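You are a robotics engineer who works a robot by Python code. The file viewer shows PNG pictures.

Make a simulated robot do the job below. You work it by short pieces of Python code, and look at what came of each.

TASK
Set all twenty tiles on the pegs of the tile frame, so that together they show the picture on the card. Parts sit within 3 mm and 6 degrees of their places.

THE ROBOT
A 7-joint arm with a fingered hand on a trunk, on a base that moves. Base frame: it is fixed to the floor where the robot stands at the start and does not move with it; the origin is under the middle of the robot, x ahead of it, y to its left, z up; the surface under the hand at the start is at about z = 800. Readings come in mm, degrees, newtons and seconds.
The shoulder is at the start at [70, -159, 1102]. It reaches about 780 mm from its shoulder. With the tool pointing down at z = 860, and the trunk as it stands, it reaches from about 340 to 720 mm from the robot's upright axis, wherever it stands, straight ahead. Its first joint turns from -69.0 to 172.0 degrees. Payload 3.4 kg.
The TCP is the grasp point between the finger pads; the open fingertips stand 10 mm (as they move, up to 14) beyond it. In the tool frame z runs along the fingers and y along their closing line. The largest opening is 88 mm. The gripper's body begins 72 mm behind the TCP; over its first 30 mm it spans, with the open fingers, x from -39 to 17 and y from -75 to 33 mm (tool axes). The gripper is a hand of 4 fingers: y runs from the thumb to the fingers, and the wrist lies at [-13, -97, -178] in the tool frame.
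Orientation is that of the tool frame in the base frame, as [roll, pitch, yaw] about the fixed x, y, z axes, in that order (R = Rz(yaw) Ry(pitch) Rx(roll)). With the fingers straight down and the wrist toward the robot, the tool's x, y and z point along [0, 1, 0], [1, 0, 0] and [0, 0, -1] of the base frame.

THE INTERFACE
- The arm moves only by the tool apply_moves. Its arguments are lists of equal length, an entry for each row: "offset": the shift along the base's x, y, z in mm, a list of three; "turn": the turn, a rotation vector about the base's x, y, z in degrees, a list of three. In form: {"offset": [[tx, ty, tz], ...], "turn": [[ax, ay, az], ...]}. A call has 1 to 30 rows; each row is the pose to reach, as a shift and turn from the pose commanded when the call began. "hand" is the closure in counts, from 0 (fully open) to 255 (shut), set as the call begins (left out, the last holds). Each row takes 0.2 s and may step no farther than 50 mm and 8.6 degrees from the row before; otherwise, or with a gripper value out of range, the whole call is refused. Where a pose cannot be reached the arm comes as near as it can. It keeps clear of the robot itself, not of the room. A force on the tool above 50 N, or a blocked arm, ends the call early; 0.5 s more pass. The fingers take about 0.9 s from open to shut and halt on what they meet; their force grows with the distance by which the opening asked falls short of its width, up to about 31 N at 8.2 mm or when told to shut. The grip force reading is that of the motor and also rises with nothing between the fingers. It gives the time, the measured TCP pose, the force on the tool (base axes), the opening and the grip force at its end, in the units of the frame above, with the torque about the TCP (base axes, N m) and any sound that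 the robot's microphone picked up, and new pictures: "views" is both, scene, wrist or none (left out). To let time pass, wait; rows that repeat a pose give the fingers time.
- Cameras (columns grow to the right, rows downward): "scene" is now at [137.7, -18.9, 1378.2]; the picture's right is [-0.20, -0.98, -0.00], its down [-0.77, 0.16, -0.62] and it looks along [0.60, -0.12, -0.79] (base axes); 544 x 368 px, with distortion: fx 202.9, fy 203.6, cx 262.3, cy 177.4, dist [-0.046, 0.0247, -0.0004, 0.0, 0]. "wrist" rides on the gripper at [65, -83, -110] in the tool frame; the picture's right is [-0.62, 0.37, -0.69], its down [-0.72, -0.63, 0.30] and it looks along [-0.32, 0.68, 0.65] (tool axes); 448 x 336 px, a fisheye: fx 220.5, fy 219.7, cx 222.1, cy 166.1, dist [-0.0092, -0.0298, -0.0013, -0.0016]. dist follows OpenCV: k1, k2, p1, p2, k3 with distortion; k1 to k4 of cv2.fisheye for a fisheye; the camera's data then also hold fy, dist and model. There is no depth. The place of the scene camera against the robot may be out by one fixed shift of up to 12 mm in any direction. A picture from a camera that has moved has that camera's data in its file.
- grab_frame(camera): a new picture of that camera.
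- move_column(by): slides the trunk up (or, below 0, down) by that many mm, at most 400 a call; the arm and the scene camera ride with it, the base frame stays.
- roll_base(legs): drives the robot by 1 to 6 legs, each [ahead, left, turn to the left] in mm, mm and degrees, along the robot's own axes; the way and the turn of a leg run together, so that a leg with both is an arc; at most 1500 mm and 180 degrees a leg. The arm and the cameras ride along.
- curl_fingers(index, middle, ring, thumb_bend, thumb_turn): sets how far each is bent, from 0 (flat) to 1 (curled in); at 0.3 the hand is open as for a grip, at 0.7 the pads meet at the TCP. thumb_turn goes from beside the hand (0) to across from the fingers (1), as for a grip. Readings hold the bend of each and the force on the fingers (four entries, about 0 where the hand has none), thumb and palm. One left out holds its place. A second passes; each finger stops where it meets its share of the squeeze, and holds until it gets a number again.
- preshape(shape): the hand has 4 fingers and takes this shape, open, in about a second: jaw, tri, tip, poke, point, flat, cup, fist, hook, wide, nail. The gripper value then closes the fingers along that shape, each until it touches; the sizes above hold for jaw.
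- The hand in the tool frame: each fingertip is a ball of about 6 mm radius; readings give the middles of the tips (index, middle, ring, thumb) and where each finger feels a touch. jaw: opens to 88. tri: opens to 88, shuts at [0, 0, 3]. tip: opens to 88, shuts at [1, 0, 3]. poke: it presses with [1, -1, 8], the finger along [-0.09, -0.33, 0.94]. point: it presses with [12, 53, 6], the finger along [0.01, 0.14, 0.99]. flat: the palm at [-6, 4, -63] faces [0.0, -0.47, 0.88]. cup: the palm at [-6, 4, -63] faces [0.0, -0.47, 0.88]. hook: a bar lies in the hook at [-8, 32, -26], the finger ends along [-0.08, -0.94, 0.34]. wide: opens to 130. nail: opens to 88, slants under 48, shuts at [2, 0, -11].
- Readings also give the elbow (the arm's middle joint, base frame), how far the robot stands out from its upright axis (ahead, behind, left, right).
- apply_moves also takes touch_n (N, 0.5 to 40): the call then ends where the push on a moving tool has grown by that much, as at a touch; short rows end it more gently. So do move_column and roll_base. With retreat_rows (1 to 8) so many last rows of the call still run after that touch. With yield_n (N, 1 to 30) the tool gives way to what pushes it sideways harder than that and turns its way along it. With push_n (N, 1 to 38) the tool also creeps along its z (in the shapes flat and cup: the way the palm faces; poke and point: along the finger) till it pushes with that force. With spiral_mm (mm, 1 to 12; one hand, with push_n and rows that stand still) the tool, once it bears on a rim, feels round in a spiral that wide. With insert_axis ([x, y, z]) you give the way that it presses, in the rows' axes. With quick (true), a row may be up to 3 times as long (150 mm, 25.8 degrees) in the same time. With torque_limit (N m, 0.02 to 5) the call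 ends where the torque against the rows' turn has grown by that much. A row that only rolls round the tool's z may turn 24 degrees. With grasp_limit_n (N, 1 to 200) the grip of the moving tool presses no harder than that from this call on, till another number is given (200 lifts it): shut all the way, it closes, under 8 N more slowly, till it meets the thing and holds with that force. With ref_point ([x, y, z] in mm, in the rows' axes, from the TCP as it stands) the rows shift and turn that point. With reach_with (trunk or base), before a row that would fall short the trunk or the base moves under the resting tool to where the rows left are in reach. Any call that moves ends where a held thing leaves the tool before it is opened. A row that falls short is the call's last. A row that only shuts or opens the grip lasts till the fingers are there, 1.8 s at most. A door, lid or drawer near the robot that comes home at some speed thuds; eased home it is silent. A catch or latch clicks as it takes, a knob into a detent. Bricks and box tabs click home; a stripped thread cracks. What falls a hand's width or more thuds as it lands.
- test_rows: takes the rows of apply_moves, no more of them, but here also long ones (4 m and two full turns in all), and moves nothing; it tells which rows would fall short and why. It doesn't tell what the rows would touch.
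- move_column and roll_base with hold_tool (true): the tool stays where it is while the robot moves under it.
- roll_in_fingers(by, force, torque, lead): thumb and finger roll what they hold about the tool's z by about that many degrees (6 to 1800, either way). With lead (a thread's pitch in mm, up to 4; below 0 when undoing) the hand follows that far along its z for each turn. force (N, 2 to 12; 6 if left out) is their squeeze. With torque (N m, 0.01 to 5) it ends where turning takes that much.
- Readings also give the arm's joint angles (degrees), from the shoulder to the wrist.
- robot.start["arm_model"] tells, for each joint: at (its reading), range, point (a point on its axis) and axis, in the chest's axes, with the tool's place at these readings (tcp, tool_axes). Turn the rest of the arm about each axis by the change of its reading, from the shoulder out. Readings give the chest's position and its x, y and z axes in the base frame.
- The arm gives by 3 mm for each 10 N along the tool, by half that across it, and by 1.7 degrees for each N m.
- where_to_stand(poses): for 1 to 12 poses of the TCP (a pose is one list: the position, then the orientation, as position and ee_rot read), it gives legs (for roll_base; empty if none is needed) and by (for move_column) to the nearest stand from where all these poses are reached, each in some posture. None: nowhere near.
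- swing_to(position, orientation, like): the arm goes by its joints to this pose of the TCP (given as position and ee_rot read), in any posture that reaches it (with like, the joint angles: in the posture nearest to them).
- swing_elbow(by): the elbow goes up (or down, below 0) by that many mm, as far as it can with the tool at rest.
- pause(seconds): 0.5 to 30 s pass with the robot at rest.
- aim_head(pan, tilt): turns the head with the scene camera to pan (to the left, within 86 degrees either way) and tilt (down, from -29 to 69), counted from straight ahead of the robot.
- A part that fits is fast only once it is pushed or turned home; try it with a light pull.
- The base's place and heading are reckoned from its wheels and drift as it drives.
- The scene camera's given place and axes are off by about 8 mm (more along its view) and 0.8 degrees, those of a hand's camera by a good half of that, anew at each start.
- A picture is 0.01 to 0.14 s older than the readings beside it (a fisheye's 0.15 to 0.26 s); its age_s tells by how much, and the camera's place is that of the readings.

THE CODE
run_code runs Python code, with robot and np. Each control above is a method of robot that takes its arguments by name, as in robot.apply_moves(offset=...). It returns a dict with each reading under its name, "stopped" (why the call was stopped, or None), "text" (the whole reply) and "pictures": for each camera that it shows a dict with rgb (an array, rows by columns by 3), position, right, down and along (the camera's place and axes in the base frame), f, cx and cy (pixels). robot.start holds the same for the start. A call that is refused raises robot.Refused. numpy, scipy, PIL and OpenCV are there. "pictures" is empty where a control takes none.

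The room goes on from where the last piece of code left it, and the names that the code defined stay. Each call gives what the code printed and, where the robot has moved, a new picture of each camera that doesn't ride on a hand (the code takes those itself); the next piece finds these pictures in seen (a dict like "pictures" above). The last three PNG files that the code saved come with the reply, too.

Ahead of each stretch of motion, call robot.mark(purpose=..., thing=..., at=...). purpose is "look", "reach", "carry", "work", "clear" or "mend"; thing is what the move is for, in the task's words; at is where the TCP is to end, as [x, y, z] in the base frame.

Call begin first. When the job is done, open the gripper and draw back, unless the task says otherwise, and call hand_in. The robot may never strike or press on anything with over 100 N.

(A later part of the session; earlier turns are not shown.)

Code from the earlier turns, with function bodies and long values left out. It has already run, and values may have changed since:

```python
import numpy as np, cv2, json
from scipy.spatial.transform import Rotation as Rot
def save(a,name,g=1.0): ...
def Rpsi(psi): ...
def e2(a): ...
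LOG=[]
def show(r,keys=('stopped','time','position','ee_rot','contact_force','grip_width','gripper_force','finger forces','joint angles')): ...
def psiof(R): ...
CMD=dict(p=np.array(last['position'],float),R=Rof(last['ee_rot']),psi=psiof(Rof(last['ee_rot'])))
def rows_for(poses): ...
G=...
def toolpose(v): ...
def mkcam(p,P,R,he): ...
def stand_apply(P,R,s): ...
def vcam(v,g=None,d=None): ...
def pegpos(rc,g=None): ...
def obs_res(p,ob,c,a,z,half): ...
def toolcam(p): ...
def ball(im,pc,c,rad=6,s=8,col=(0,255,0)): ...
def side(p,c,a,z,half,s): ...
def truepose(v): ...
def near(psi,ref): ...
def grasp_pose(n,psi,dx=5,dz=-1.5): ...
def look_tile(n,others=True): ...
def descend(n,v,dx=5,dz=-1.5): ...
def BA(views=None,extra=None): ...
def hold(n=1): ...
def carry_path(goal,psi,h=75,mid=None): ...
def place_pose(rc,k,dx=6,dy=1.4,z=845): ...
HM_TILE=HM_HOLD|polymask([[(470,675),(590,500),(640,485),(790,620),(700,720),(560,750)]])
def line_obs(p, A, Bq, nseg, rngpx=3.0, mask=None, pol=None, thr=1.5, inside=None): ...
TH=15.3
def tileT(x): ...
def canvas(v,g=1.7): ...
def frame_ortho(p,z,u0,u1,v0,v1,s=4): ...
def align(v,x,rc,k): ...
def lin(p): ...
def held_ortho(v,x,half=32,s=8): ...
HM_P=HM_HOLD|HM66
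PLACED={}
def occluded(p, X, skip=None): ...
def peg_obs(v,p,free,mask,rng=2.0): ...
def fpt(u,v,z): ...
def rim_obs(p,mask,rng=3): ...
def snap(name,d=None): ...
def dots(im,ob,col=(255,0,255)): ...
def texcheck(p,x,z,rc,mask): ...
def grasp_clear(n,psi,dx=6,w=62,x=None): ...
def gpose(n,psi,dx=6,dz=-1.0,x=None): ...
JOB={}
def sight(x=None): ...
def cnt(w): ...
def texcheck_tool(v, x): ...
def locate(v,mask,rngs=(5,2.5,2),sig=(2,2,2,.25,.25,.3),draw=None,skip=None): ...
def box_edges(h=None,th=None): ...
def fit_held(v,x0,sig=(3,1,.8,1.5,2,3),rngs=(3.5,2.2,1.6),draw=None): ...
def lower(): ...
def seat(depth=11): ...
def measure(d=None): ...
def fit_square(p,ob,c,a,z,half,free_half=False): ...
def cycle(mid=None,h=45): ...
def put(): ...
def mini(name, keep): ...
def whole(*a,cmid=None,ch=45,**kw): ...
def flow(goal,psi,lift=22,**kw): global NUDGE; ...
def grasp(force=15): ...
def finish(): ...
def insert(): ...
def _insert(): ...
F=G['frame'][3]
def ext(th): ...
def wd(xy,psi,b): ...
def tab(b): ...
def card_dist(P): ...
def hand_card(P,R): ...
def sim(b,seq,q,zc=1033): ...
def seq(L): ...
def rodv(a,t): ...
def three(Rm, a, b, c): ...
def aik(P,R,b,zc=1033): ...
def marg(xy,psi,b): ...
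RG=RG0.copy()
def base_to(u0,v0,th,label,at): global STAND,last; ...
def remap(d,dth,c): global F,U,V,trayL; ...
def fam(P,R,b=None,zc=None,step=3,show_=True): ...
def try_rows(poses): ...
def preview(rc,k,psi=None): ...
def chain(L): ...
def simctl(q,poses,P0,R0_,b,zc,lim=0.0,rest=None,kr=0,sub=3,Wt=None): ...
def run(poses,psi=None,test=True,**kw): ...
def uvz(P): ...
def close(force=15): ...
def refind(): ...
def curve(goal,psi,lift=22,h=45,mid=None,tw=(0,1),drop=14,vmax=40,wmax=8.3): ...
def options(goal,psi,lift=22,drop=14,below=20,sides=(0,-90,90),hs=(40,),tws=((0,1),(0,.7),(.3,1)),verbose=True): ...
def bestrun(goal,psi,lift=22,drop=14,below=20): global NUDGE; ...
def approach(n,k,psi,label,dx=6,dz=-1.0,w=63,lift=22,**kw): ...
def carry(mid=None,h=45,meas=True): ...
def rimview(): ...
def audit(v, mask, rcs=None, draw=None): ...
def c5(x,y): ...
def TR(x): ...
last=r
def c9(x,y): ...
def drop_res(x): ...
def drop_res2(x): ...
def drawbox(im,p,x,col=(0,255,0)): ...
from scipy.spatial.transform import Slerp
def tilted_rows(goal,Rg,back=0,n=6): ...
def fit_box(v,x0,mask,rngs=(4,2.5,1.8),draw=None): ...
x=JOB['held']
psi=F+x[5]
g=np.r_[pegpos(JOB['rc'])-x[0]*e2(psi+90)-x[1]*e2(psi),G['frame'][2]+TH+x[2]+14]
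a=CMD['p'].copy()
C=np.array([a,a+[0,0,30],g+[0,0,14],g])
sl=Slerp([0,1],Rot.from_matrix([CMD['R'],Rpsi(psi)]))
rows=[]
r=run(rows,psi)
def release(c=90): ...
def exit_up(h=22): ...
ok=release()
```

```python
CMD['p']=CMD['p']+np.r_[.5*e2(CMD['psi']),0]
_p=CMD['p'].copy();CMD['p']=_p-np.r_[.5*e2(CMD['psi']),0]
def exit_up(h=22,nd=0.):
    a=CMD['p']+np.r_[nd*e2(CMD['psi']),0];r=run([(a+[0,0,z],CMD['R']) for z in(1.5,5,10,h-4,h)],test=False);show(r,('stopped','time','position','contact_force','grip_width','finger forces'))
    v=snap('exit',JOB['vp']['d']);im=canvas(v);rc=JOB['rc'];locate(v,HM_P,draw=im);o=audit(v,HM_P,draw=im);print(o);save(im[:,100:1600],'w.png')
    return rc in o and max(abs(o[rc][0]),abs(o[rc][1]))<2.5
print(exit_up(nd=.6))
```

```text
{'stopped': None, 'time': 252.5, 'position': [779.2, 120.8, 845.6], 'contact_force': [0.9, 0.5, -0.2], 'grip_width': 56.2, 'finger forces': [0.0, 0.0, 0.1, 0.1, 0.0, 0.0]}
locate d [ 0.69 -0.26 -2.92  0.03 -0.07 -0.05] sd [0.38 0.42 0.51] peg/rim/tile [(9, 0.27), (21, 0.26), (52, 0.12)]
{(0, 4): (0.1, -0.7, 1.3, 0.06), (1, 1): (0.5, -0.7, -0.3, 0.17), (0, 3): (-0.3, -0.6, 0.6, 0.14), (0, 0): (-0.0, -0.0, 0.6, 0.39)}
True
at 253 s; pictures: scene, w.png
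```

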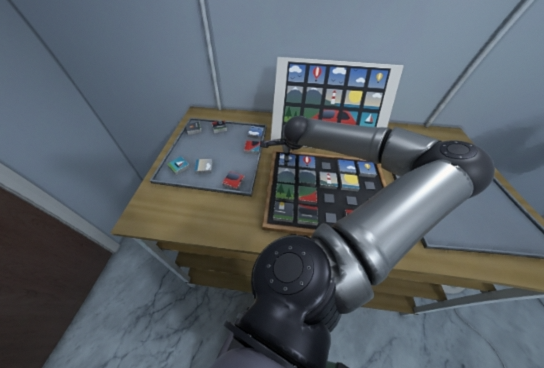

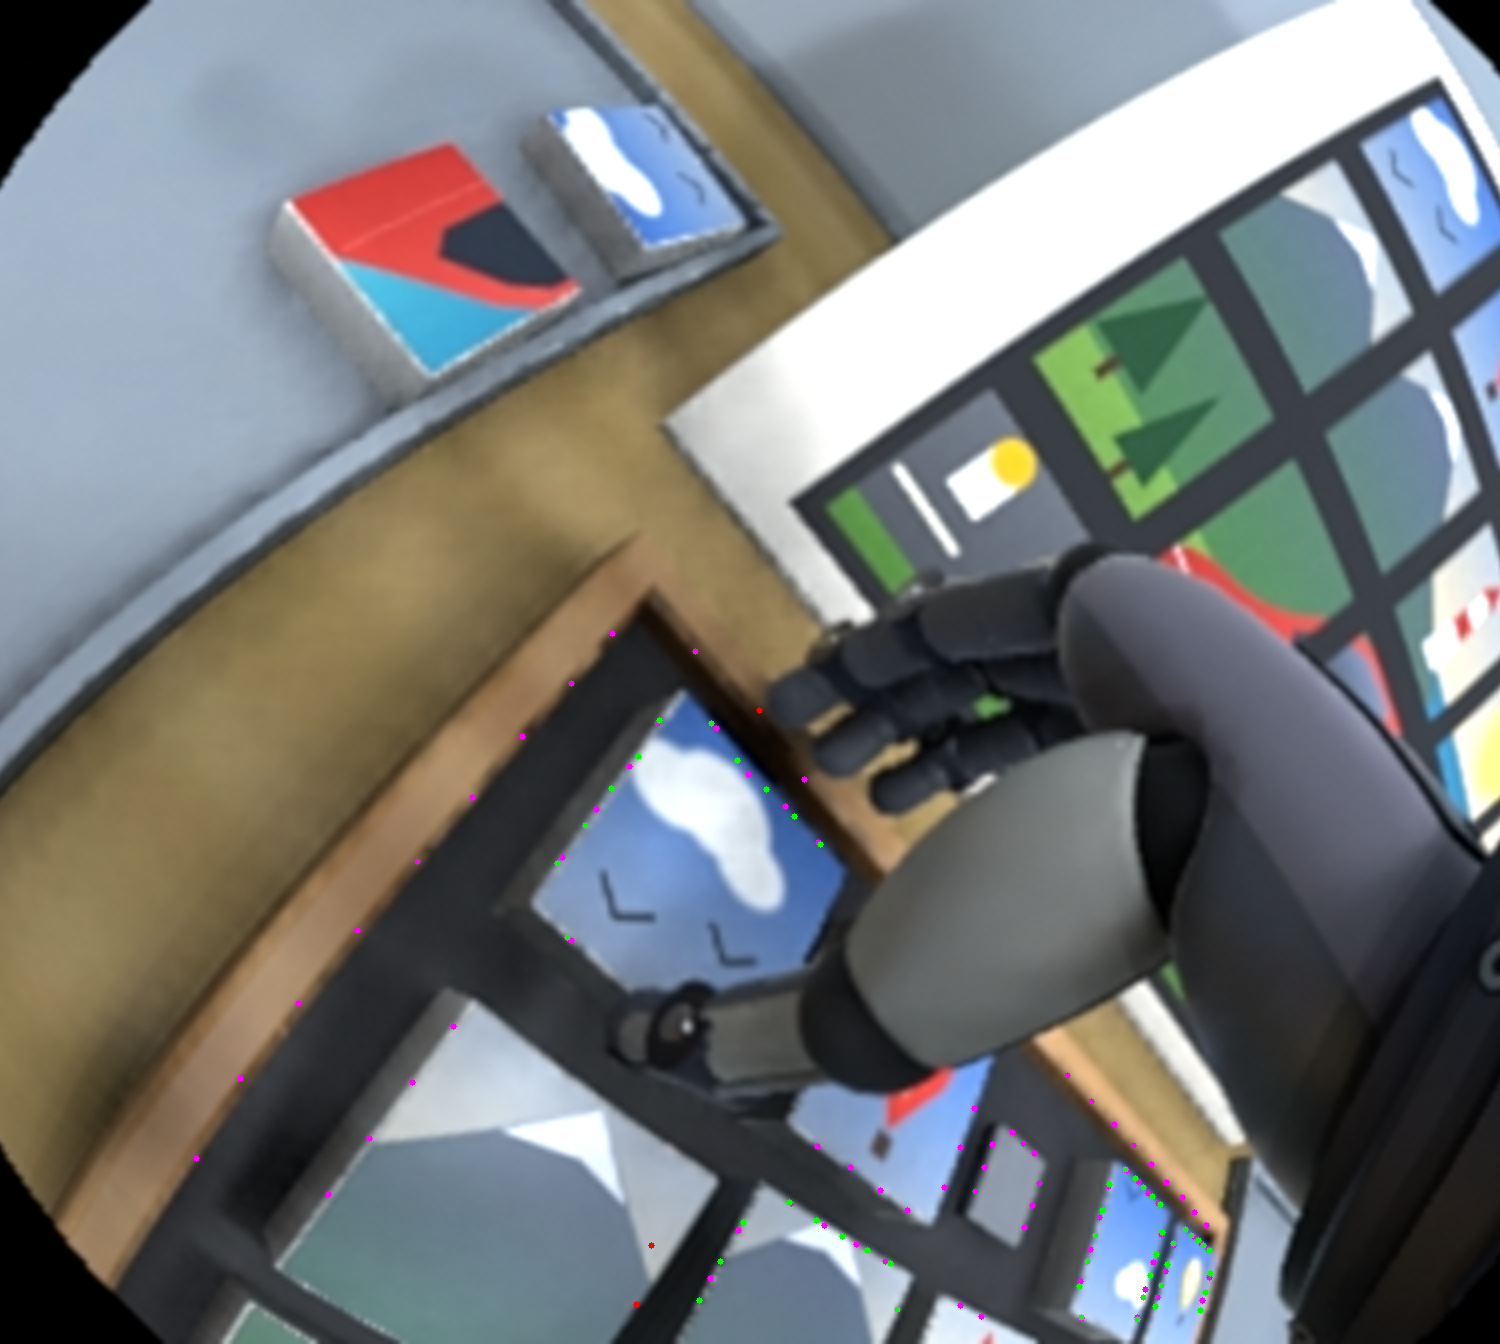

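```python
ok=approach('cloudX',2,F-6,'cloud tile (top middle)',dx=7,w=61,dz=0,lift=0);print(ok,last['stopped'])
if 'x' in JOB: rimview()
```

```text
clearance ((23.5, 'rear'), array([ 9.3, 10.6,  1.9, 32.5]))
preview: lowest elbow [ 533.  306. 1032.] end [  64.   84.  118.   62. -124.  -69.   59.] [ 533.  306. 1032.] card hand/elbow 27 270
{'stopped': None, 'time': 255.7, 'position': [965.4, 199.6, 854.0], 'contact_force': [0.2, 0.3, 0.3], 'elbow': [599.6, 115.7, 1035.1], 'joint angles': [65.8, 83.8, 116.0, 62.4, -124.3, -69.6, 59.2]}
cloudX was [960.2 193.5 154.4] now [961.6 192.2 155.5] rms 0.25 [2 1 6 6] card match [(((0, 2), 0), 0.985), (((1, 0), 0), 0.894)]
True None
((25.0, 'rear'), array([ 7.7,  8.8,  1.8, 31. ]))
at 256 s; pictures: scene, w.png, a.png
```

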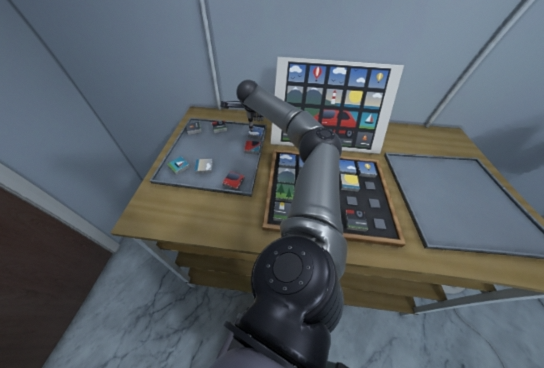

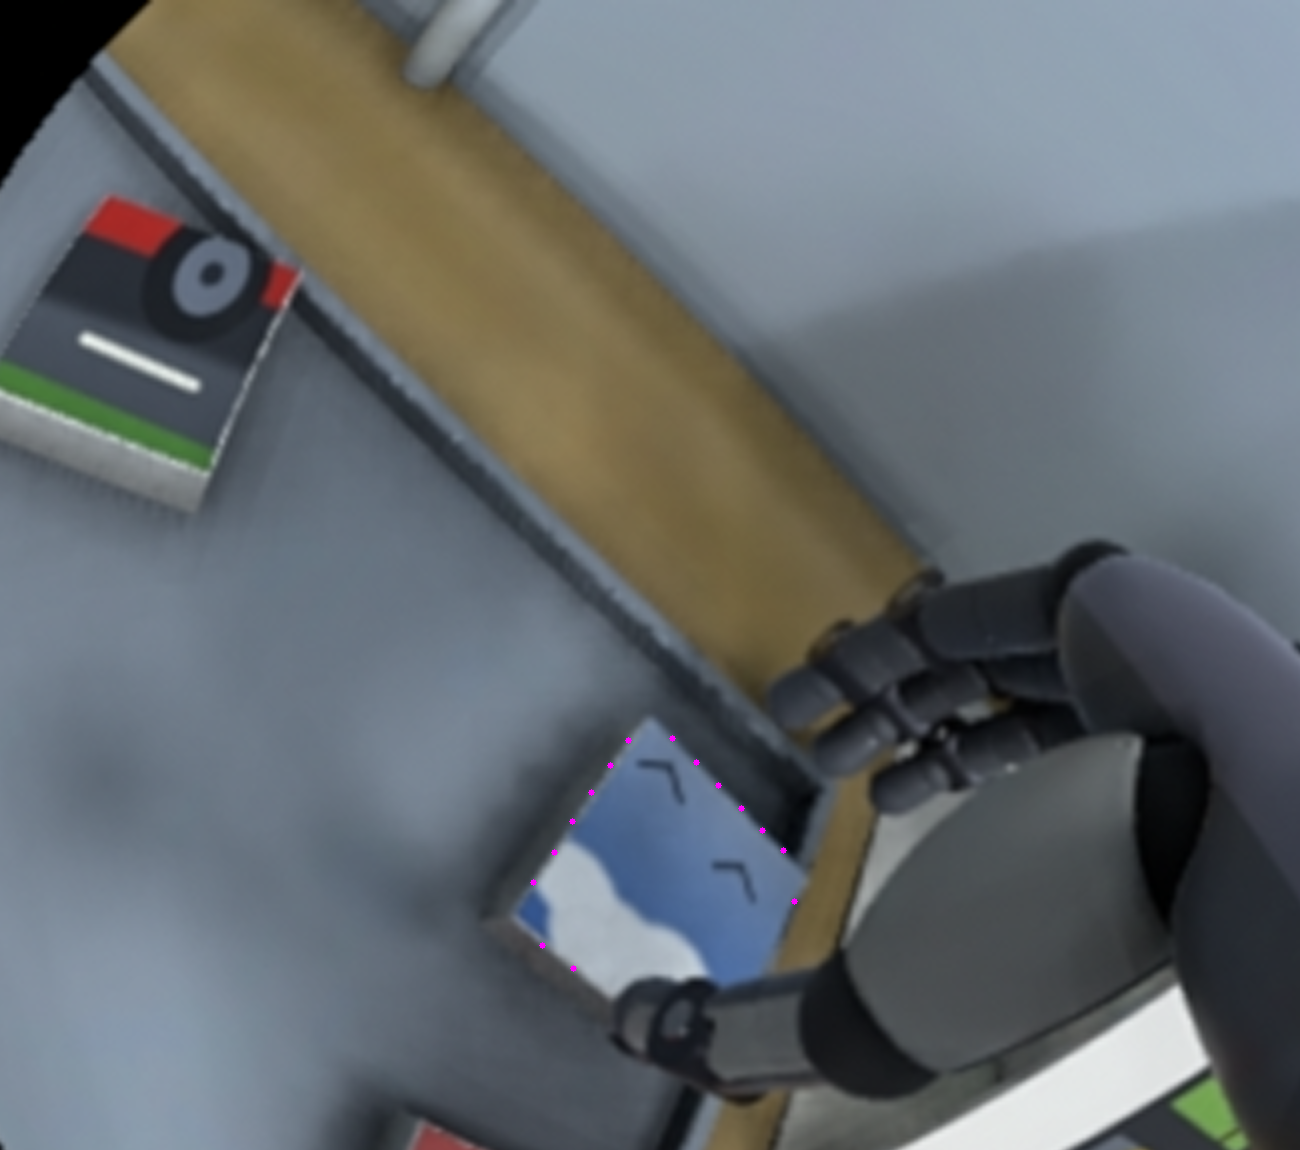

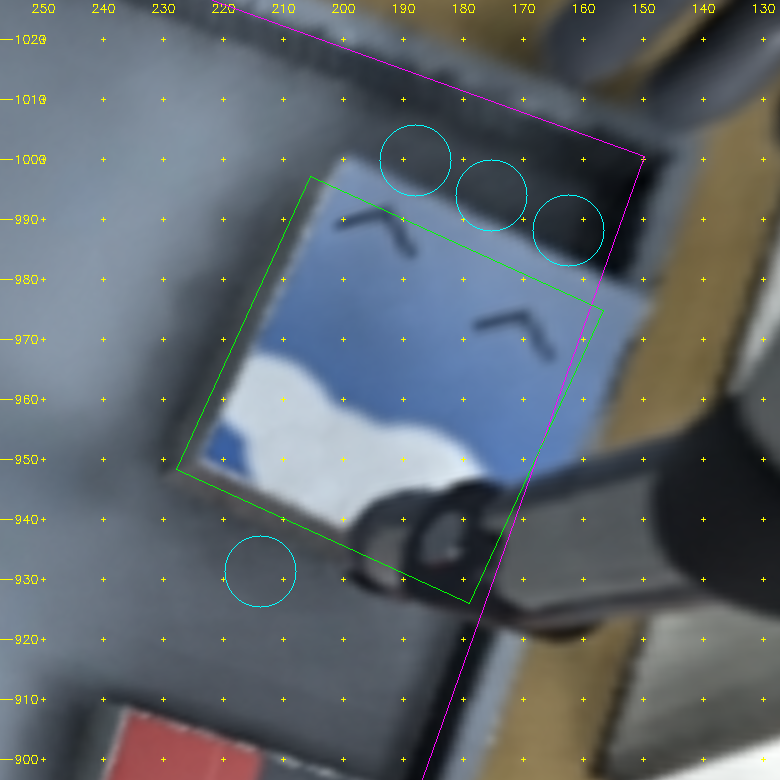

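```python
JOB['ppsi']=F+180;JOB['dx']=7.5;ok=grasp();print(ok)
if ok:
    x=JOB['held'];psi=JOB['ppsi']+x[5]
    g=np.r_[pegpos(JOB['rc'])-x[0]*e2(psi+90)-x[1]*e2(psi),G['frame'][2]+TH+x[2]+14]
    O=options(g,psi,22,14,20);print(len(O))
```

```text
before closing: card match [(((0, 2), 0), 0.96), (((1, 0), 0), 0.919)] 0.96
open fit [-6.  -0.9  2. ] 0.22
grip 48.3 [7.5, 3.6, 1.8, 0.0, 13.1, 0.0] [[6.1, 26.9, 3.3], [-9.7, 26.5, 2.9], [-22.6, 25.3, -0.1], [1.2, -26.6, 3.1]] [1.2, -0.6, -0.3]
held [-5.9  -0.53  0.06  0.35  0.59  1.32] {'top+x': (7, 0.0), 'top-y': (3, -0.02), 'top+y': (7, 0.05), 'bot+x': (6, 0.79), 'bot-y': (2, -0.14), 'vert+y': (1, 3.19)} 0.23
True
0 40 (0, 1) 28 margin 0.0 elbow 1029.0 card -9 [  57.  103.   92.   44.  -59. -112. -172.] would fall short: row 25, 26, 27 (row 25: joint 2 at its end (1 is at the s
-90 40 (0, 1) 28 margin 0.0 elbow 1029.0 card 22 [  60.  103.   91.   44.  -61. -113. -172.] would fall short: row 25, 26, 27, 28, 29 (row 25: joint 1, 2 at its end (1 
90 40 (0, 1) 28 margin 0.0 elbow 1029.0 card -32 [  19.  105.  107.   44.  -39. -106. -172.] would fall short: row 12, 13, 14, 15, 16, 17, 18, 19, 20, 21, 22, 23, 24, 2
0
at 259 s; pictures: scene, g.png
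```

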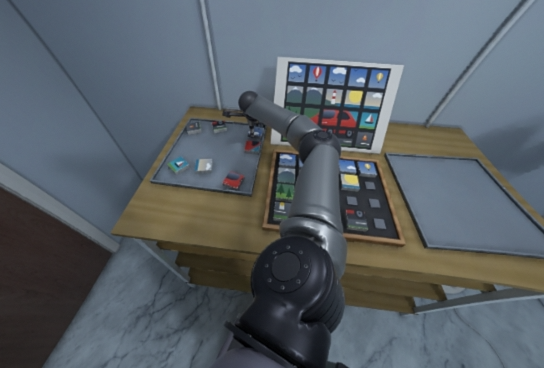

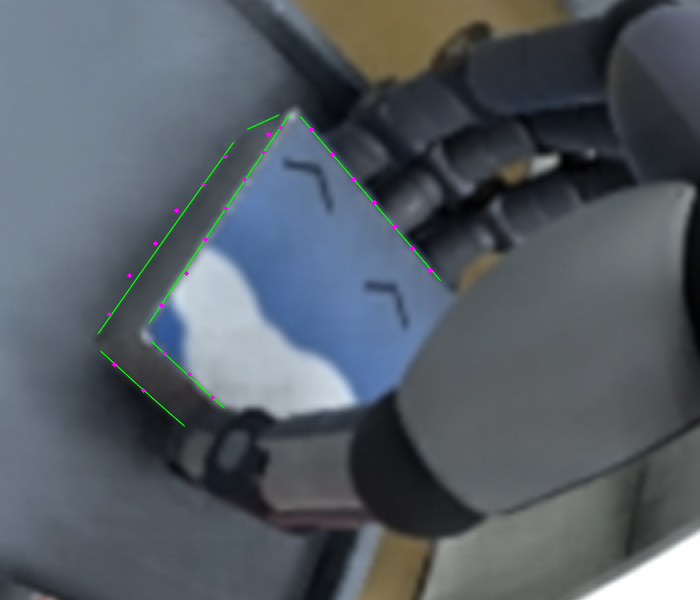

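```python
print(RG)
ps=curve(g,psi,22,40,None,(0,1),14);print(try_rows(ps+[(g-[0,0,20],Rpsi(psi))]))
print(uvz(CMD['p']),uvz(g),CMD['psi'],psi,last['joint angles'],last['chest position'])
```

```text
[[ -66.  170.]
 [ -23.  147.]
 [-147.  147.]
 [   2.  144.]
 [-164.  164.]
 [-115.  115.]
 [-172.  172.]]
would fall short: row 25, 26, 27 (row 25: joint 2 at its end (1 is at the shoulder); short by 6.0 mm and 182.0 degrees; another posture of the arm reaches the last pose; with reach_with the robot looks for a place from which the rows are in reach)
fingertips at the last pose, as now bent (base frame): [[697.0, -12.0, 822.0], [702.0, 2.0, 822.0], [705.0, 15.0, 825.0], [757.0, -27.0, 822.0]]
[850.50178257 501.30651237 821.98068236] [697.34757395 220.09313297 845.84714731] -24.97717882783318 162.14371346290508 [62.8, 83.6, 112.6, 61.8, -122.6, -64.2, 61.7] [187.3, 295.3, 1043.6]
at 259 s; pictures: scene
```

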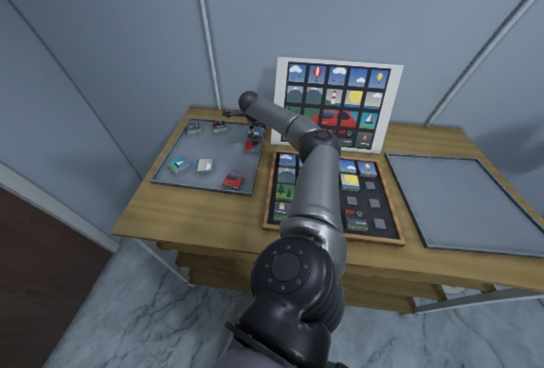

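```python
off,tr=rows_for(ps); print(np.round(tr,1)[-8:]); fam(g,Rpsi(psi))
```

```text
[[   0.     0.   150.4]
 [   0.     0.   158.5]
 [   0.     0.   166.6]
 [   0.     0.   174.6]
 [  -0.    -0.  -177.3]
 [  -0.    -0.  -172.9]
 [  -0.    -0.  -172.9]
 [  -0.    -0.  -172.9]]
D 551 q4 44
  elbow [ 508.  238. 1093.] [[28, 106, 106]] [[135, 110, 2]]
  elbow [ 505.  225. 1076.] [[50, 105, 100]] [[122, 114, 6], [-58, -114, -174]]
  elbow [ 535.  374. 1033.] [[85, 59, -86]] [[-111, 118, -41], [69, -118, 139]]
  elbow [ 535.  372. 1054.] [[97, 59, -82]] [[-124, 113, -38], [56, -113, 142]]
  elbow [ 535.  364. 1074.] [[108, 60, -78]] [[-137, 109, -34], [43, -109, 146]]
  elbow [ 532.  351. 1091.] [[-60, 118, 106], [120, 62, -74]] [[-149, 106, -29], [31, -106, 151]]
  elbow [ 529.  335. 1104.] [[-48, 116, 109], [132, 64, -71]] [[-162, 103, -24], [18, -103, 156]]
  elbow [ 526.  316. 1113.] [[-36, 114, 111], [144, 66, -69]] [[5, -102, 161]]
  elbow [ 521.  295. 1116.] [[-22, 112, 113], [158, 68, -68]] [[-7, -102, 167]]
  elbow [ 517.  274. 1113.] [[-7, 110, 113], [173, 70, -68]] [[160, 104, -7], [-20, -104, 173]]
  elbow [ 512.  255. 1105.] [[9, 108, 111]] [[147, 106, -2]]
at 259 s; pictures: none, as the robot has not moved
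```

```python
def rows_for(poses):
    off=[(np.array(p)-CMD['p']).tolist() for p,R in poses];tr=[];pv=np.zeros(3)
    for p,R in poses:
        rv=Rot.from_matrix(R@CMD['R'].T).as_rotvec(degrees=True);n=np.linalg.norm(rv)
        if n>90:
            alt=rv*(1-360/n)
            if np.linalg.norm(alt-pv)<np.linalg.norm(rv-pv): rv=alt
        tr.append(rv.tolist());pv=rv
    return off,tr
for ps_ in(psi,psi-360):
    print('turn',ps_-CMD['psi'])
    O=options(g,ps_,22,14,20,sides=(-130,-90,-45,0),tws=((0,1),));print(len(O))
```

```text
turn 187.12089229073825
-130 40 (0, 1) 28 margin 0.0 elbow 1029.0 card 22 [  61.  103.   91.   44.  -61. -113. -172.] every row is in reach
-90 40 (0, 1) 28 margin 0.0 elbow 1029.0 card 22 [  60.  103.   91.   44.  -61. -113. -172.] every row is in reach
-45 40 (0, 1) 28 margin 0.0 elbow 1029.0 card 16 [  58.  103.   92.   44.  -60. -113. -172.] every row is in reach
0 40 (0, 1) 28 margin 0.0 elbow 1029.0 card -9 [  57.  103.   92.   44.  -59. -112. -172.] every row is in reach
3
turn -172.87910770926175
-130 40 (0, 1) 26 margin 0.0 elbow 1029.0 card 6 [   5.  106.  111.   44.  -30. -104.  172.] every row is in reach
-90 40 (0, 1) 26 margin 0.0 elbow 1029.0 card -4 [  10.  105.  110.   44.  -33. -104.  172.] every row is in reach
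-45 40 (0, 1) 26 margin 0.0 elbow 1029.0 card -19 [  15.  105.  109.   44.  -36. -105.  172.] every row is in reach
0 40 (0, 1) 26 margin 0.0 elbow 1029.0 card -28 [  24.  104.  106.   44.  -42. -107.  172.] every row is in reach
0
at 259 s; pictures: scene
```

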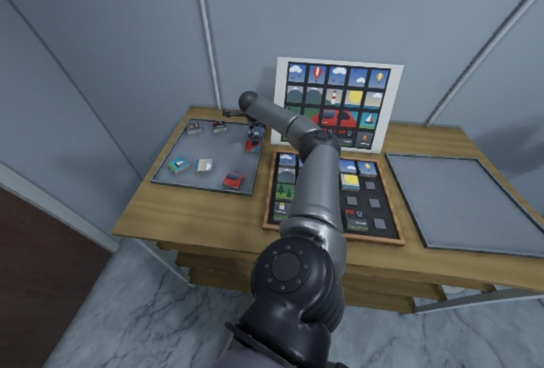

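```python
ps=curve(g,psi,22,40,CMD['p'][:2]+(g-CMD['p'])[:2]/2+np.array([-(g-CMD['p'])[1],(g-CMD['p'])[0]])/np.linalg.norm((g-CMD['p'])[:2])*-180,(0,1),14)
print([round(hand_card(*p_)) for p_ in ps])
ok=carry();print(ok)
```

```text
[22, 24, 24, 26, 30, 30, 31, 35, 40, 44, 51, 60, 70, 81, 92, 101, 101, 99, 92, 85, 78, 71, 64, 58, 52, 49, 44, 43]
preview: lowest elbow [ 532.  306. 1030.] end [  55.  104.   98.   44.  -61. -115. -172.] [ 504.  223. 1072.] card hand/elbow 22 269
{'stopped': None, 'time': 264.8, 'position': [726.8, -17.6, 844.5], 'contact_force': [0.2, -1.2, -0.8], 'grip_width': 47.1, 'finger forces': [8.0, 4.5, 2.3, 0.1, 14.8, 0.1], 'elbow': [542.3, 47.1, 1072.5], 'joint angles': [51.9, 105.5, 99.9, 46.3, -59.2, -114.5, -172.7]}
locate d [-1.24  0.77 -0.4  -0.11  0.07  0.04] sd [0.19 0.25 0.21] peg/rim/tile [(54, 0.45), (38, 0.21), (102, 0.26)]
held [-6.6  -0.74  0.24  0.45 -0.21  1.67] {'top+x': (7, 0.18), 'top-y': (2, 0.05), 'top+y': (7, -0.0), 'bot+x': (6, 0.0), 'bot-y': (2, 0.03), 'vert+y': (1, 0.24)} 0.36
tile bottom off peg (tool x,y): [-1.19  2.18] above peg 12.75 dpsi -0.09 tilt [ 0.3 -0.3]
True
at 265 s; pictures: scene, w.png
```

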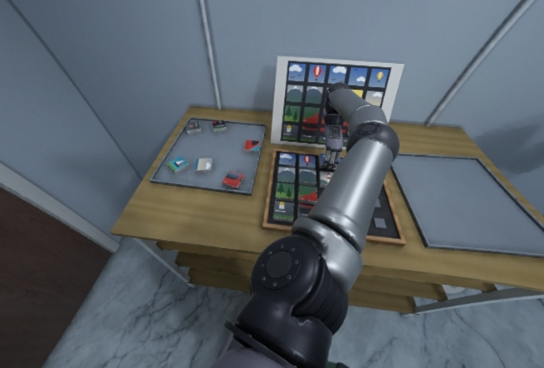

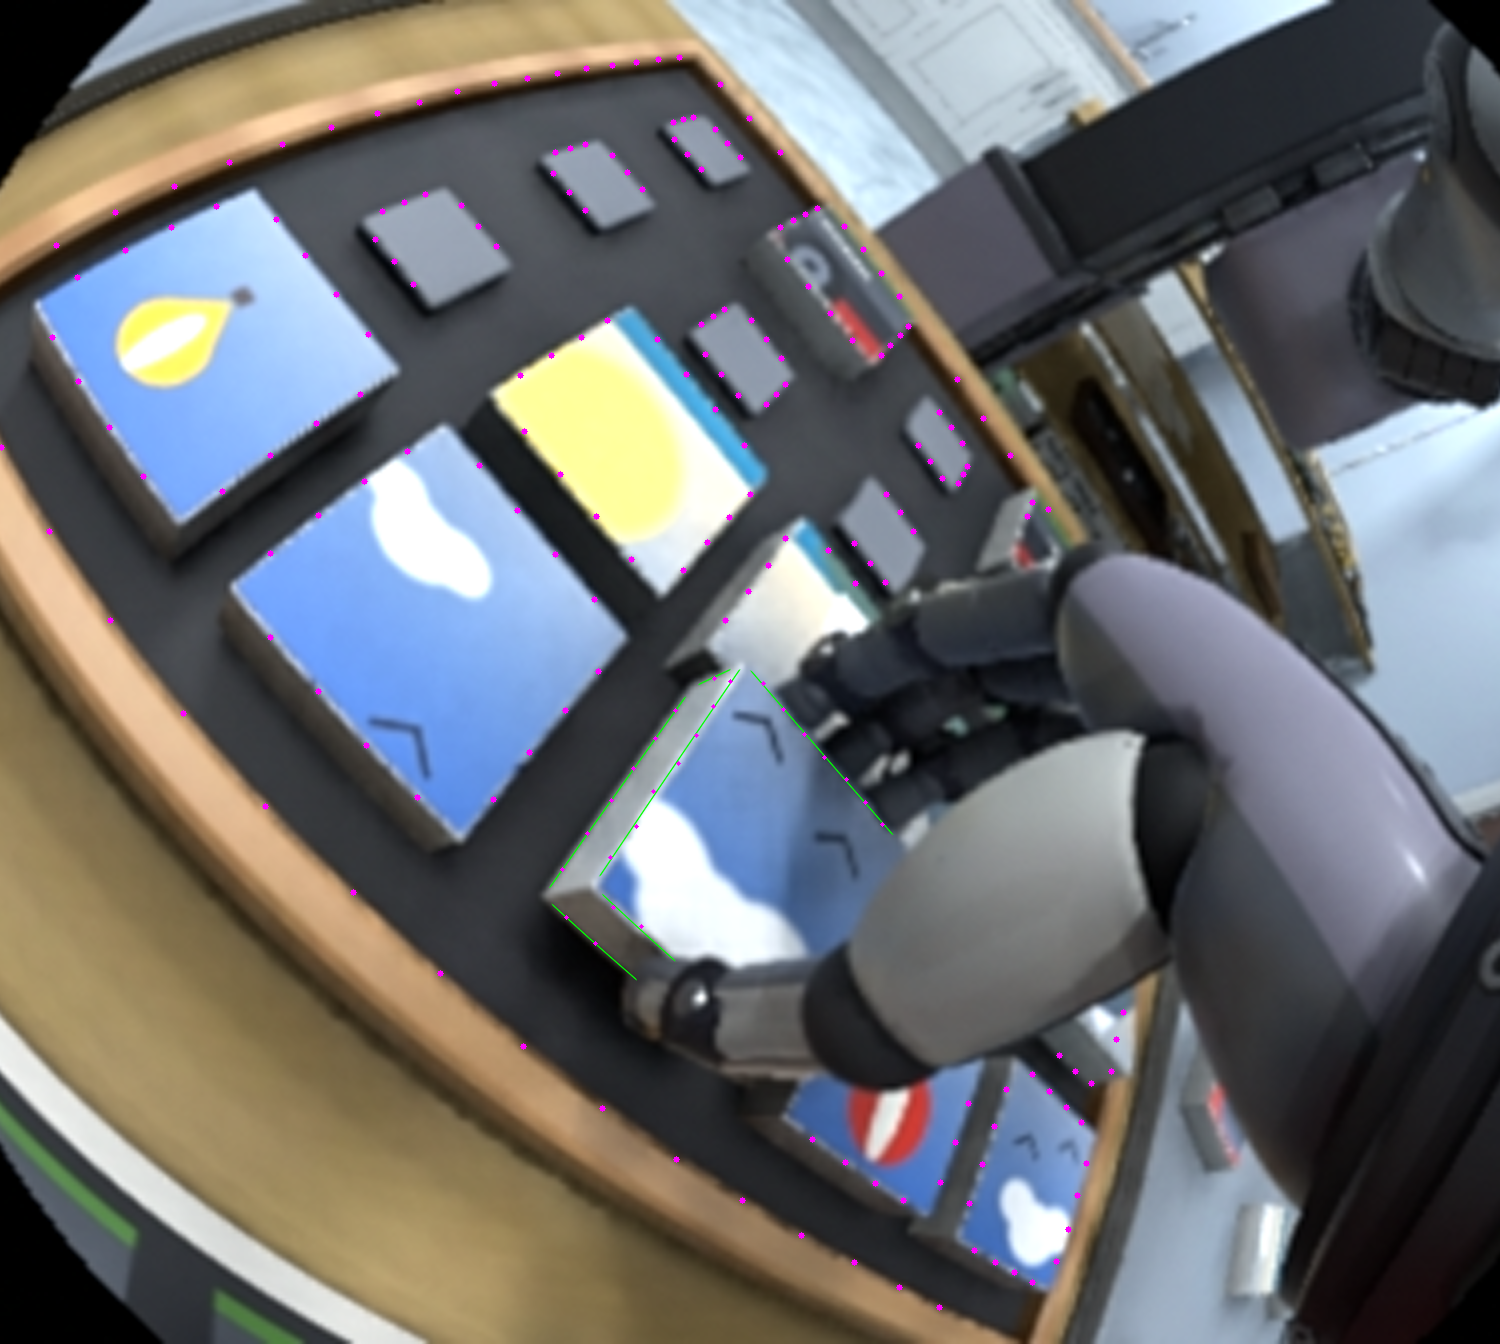

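```python
t=try_rows([(JOB['g']+[0,0,z],Rpsi(JOB['gpsi'])) for z in(8,0,-9)]);print(t.split('\n')[0])
if 'every row' in t:
    ok=insert();print(ok,last['joint angles'])
    if ok: ok=release();print(ok)
    if ok: print(exit_up())
```

```text
every row is in reach
seat stopped in row 10 [1.6, -0.6, 1.2] [728.9, -17.8, 828.6] aim [729.3 -19.3 833.1] None
locate d [-1.5   0.07 -0.9  -0.05  0.14  0.05] sd [0.19 0.24 0.2 ] peg/rim/tile [(49, 0.43), (36, 0.26), (101, 0.27)]
held [-6.11 -0.39  0.39  0.97 -0.98  2.63] {'top+x': (7, 0.13), 'top-y': (3, 0.12), 'top+y': (7, 0.02), 'bot+x': (6, -0.05), 'bot-y': (2, 0.38), 'vert+y': (1, 1.02)} 0.25
tile bottom off peg (tool x,y): [-0.02  0.29] above peg -4.61 dpsi 0.42 tilt [ 1.  -1.1]
True [60.4, 104.3, 94.5, 45.3, -62.7, -114.6, -172.5]
release: neighbour fingers/thumb True False y -0.6 shift -1.9 55.1 [0.1, 5.6, 0.1, 0.0, 0.0, 0.0] [1.2, -0.4, 3.4] [[5.0, 33.3, 3.8], [-8.3, 30.4, 2.8], [-23.4, 32.7, 0.5], [-0.3, -33.5, 3.0]] [None, [-9.2, 37.2, 1.0], None, None]
False
at 268 s; pictures: scene, w.png
```

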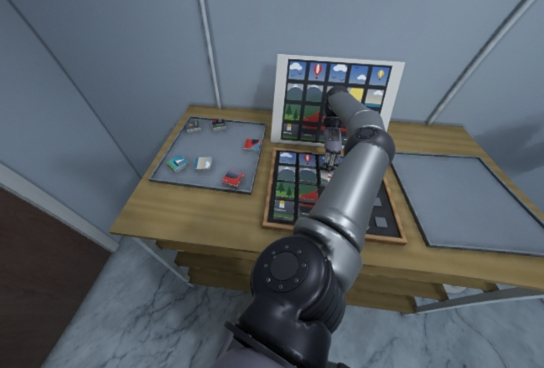

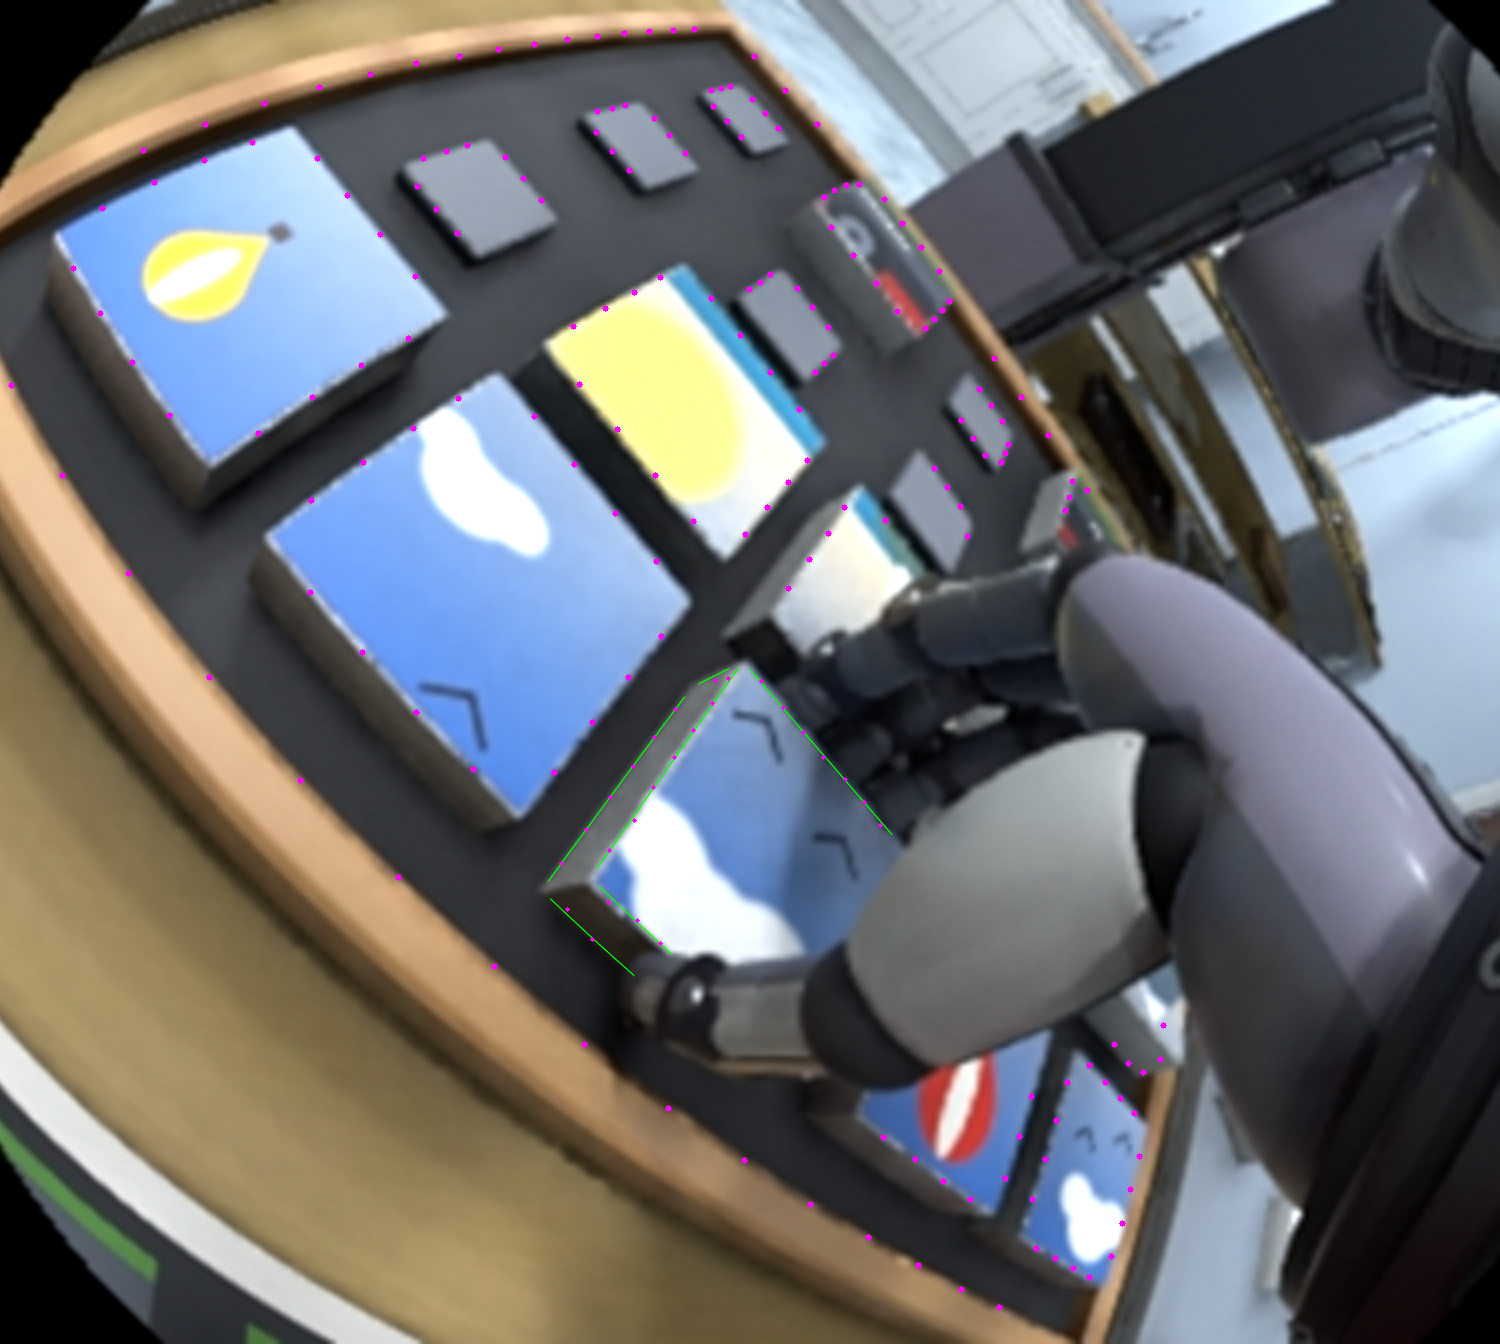

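```python
v=snap('rel',JOB['vp']['d']);im=canvas(v);locate(v,HM_TILE,draw=im,skip=JOB['rc']);x0=JOB['h'].copy();h=fit_held(v,x0,sig=(2,2,1,1.2,1.8,2),draw=im);print(h[0].round(2),h[2])
P,R=truepose(v);print('peg in tool',(R.T@(np.r_[pegpos(JOB['rc']),826]-P)).round(1),'CMD',CMD['p'],last['position'],v['poff'].get((1,2)),v['poff'].get((0,2)))
save(im[450:1150,500:1300],'w.png')
```

```text
locate d [-2.66  0.04 -1.05 -0.13  0.07  0.11] sd [0.19 0.25 0.2 ] peg/rim/tile [(49, 0.43), (35, 0.3), (102, 0.22)]
[-5.96 -0.94 -0.   -0.09 -1.08  1.72] {'top+x': (7, 0.1), 'top-y': (3, -0.07), 'top+y': (7, 0.08), 'bot+x': (6, -0.04), 'bot-y': (1, 0.37), 'vert+y': (1, 0.82)}
peg in tool [-6.1 -0.4  1.4] CMD [730.68159145 -18.37707594 828.6       ] [730.6, -18.6, 827.8] None None
at 268 s; pictures: w.png
```

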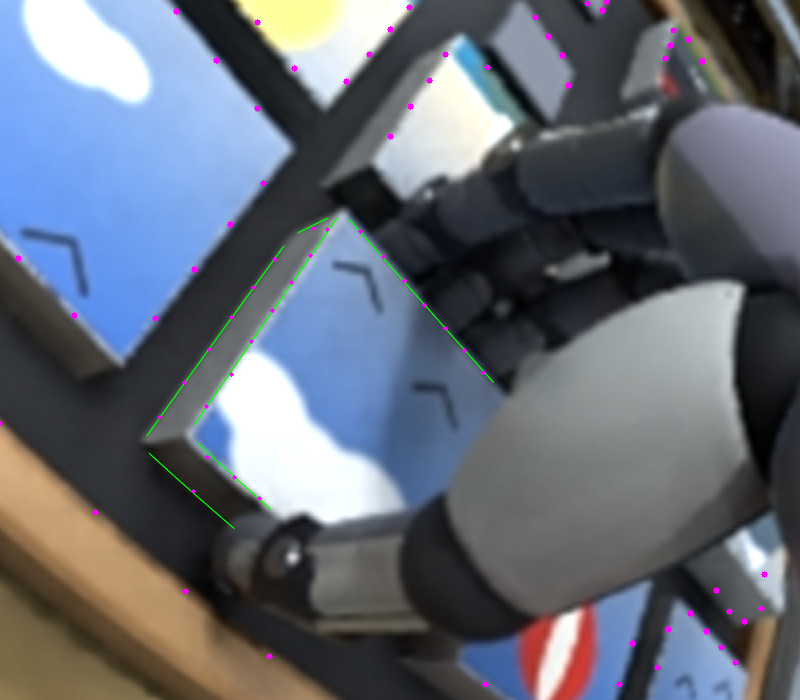

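```python
b=last['bend'];print(b)
r=robot.curl_fingers(thumb_bend=round(b[3]-.035,3));last=r;show(r,('stopped','time','bend','fingertips','finger forces','touch','contact_force','grip_width'))
if r['finger forces'][4]<.6 and r['fingertips'][3][1]<-35.5: print(exit_up(nd=-1.6))
```

```text
[0.44, 0.47, 0.45, 0.45, 0.99]
{'stopped': None, 'time': 269.5, 'bend': [0.44, 0.47, 0.44, 0.4, 1.0], 'fingertips': [[5.0, 33.3, 3.8], [-8.6, 32.2, 3.2], [-22.8, 35.3, 0.7], [-1.1, -37.8, 3.8]], 'finger forces': [0.0, 4.8, 0.0, 0.0, 2.5, 0.0], 'touch': [None, [-9.3, 40.2, 1.1], None, [2.0, -43.0, 7.9]], 'contact_force': [0.3, 0.6, 2.7], 'grip_width': 57.0}
at 269 s; pictures: scene
```

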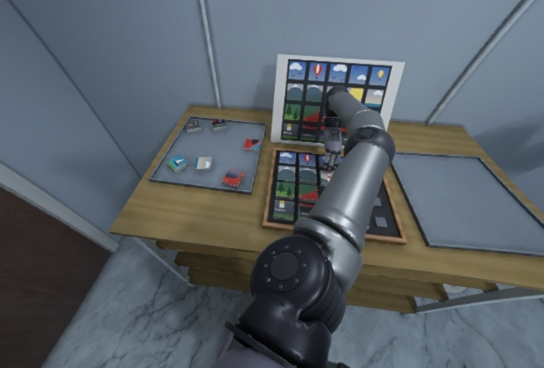

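```python
print(exit_up(nd=-.8))
```

```text
{'stopped': None, 'time': 270.5, 'position': [729.8, -17.8, 830.5], 'contact_force': [1.6, -1.5, 0.1], 'grip_width': 59.4, 'finger forces': [0.0, 1.9, 0.1, 0.1, 0.0, 0.0]}
locate d [-0.86 -0.12 -1.05 -0.09  0.16  0.02] sd [0.19 0.23 0.2 ] peg/rim/tile [(48, 0.46), (35, 0.28), (107, 0.23)]
{(0, 4): (0.0, 0.3, 0.8, 0.18), (3, 3): (0.3, -0.0, -0.7, 0.34), (0, 3): (-0.5, -0.4, 0.1, 0.21), (1, 3): (-0.6, -0.4, 0.1, 0.08), (0, 0): (0.2, 0.6, 0.9, 0.13)}
False
at 271 s; pictures: scene, w.png
```

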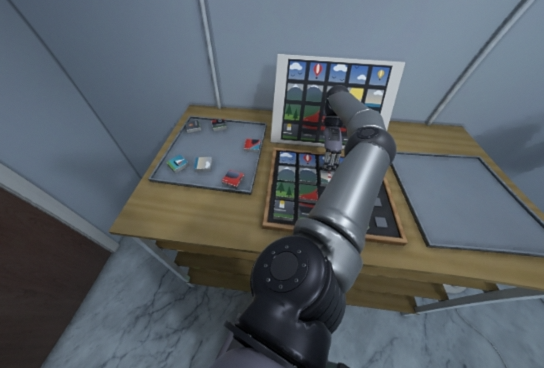

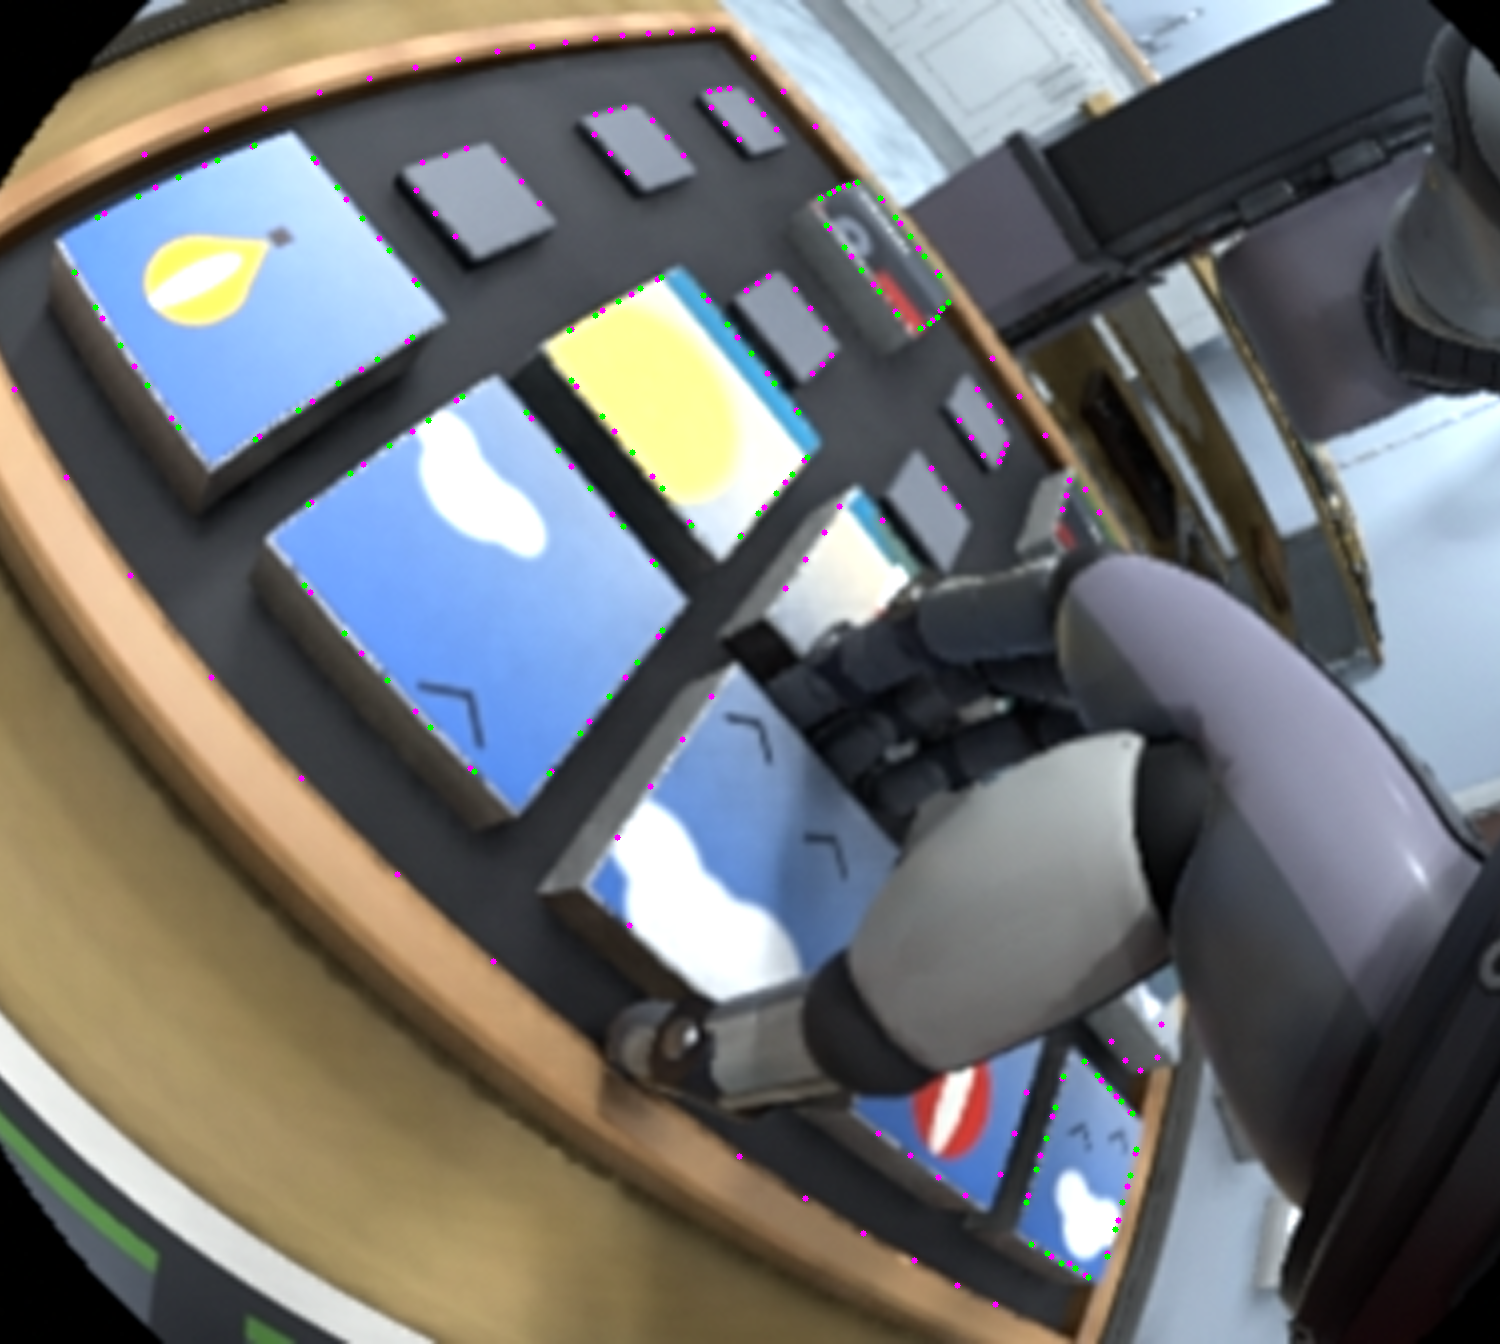

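```python
print(last['text']);print(CMD['p'])
t=robot.test_rows(offset=[[0,0,0]],turn=[[0,0,0]]);print(t['text'])
for z in(5,10,20,40): print(z,robot.test_rows(offset=[[0,0,z]],turn=[[0,0,0]])['text'])
```

```text
time: 270.5
position: [729.8, -17.8, 830.5]
ee_rot: [-179.6, 0.3, -107.7]
contact_force: [1.6, -1.5, 0.1]
wrist_torque: [0.04, 0.07, -0.02]
grip_width: 59.4
gripper_force: 1.3
shape: fingers
bend: [0.44, 0.45, 0.44, 0.4, 1.0]
finger forces: [0.0, 1.9, 0.1, 0.1, 0.0, 0.0]
fingertips: [[5.0, 33.3, 3.8], [-9.5, 34.5, 3.5], [-22.8, 35.3, 0.7], [-1.2, -39.7, 2.1]]
touch: [-, [-9.5, 41.6, 2.5], -, -]
joint angles: [60.4, 104.1, 94.9, 44.8, -63.1, -114.9, -172.6]
elbow: [546.2, 45.6, 1057.3]
out of reach, approached as far as the arm can: row 2 (row 2: joint 6, 7 at its end (1 is at the shoulder); short by 4.0 mm and 0.0 degrees)
joints allow a turn about the tool's z of: [220.0, 0.0]
trunk travel left (down, up): [-658.0, 182.0]
robot x, y, heading: [186.8, 298.3, 50.4]
stands out: [244.0, 257.0, 264.0, 766.0]
chest position: [186.9, 295.0, 1035.6]
chest axes: [[0.6374, 0.7705, 0.0004], [-0.7705, 0.6374, 0.0025], [0.0017, -0.0019, 1.0]]
head pan, tilt: [-62.0, 49.9]
[731.44266211 -18.62359462 850.6       ]
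every row is in reach
fingertips at the last pose, as now bent (base frame): [[696.0, -12.0, 825.0], [701.0, 2.0, 826.0], [704.0, 15.0, 829.0], [769.0, -29.0, 828.0]]
5 every row is in reach
fingertips at the last pose, as now bent (base frame): [[696.0, -12.0, 830.0], [701.0, 2.0, 831.0], [704.0, 15.0, 834.0], [769.0, -29.0, 833.0]]
10 every row is in reach
fingertips at the last pose, as now bent (base frame): [[696.0, -12.0, 835.0], [701.0, 2.0, 836.0], [704.0, 15.0, 839.0], [769.0, -29.0, 838.0]]
20 every row is in reach
fingertips at the last pose, as now bent (base frame): [[696.0, -12.0, 845.0], [701.0, 2.0, 846.0], [704.0, 15.0, 849.0], [769.0, -29.0, 848.0]]
40 would fall short: row 1 (row 1: joint 6, 7 at its end (1 is at the shoulder); short by 11.0 mm and 0.0 degrees; another posture of the arm reaches the last pose; with reach_with the robot looks for a place from which the rows are in reach)
fingertips at the last pose, as now bent (base frame): [[696.0, -12.0, 865.0], [701.0, 2.0, 866.0], [704.0, 15.0, 869.0], [769.0, -29.0, 868.0]]
at 271 s; pictures: scene
```

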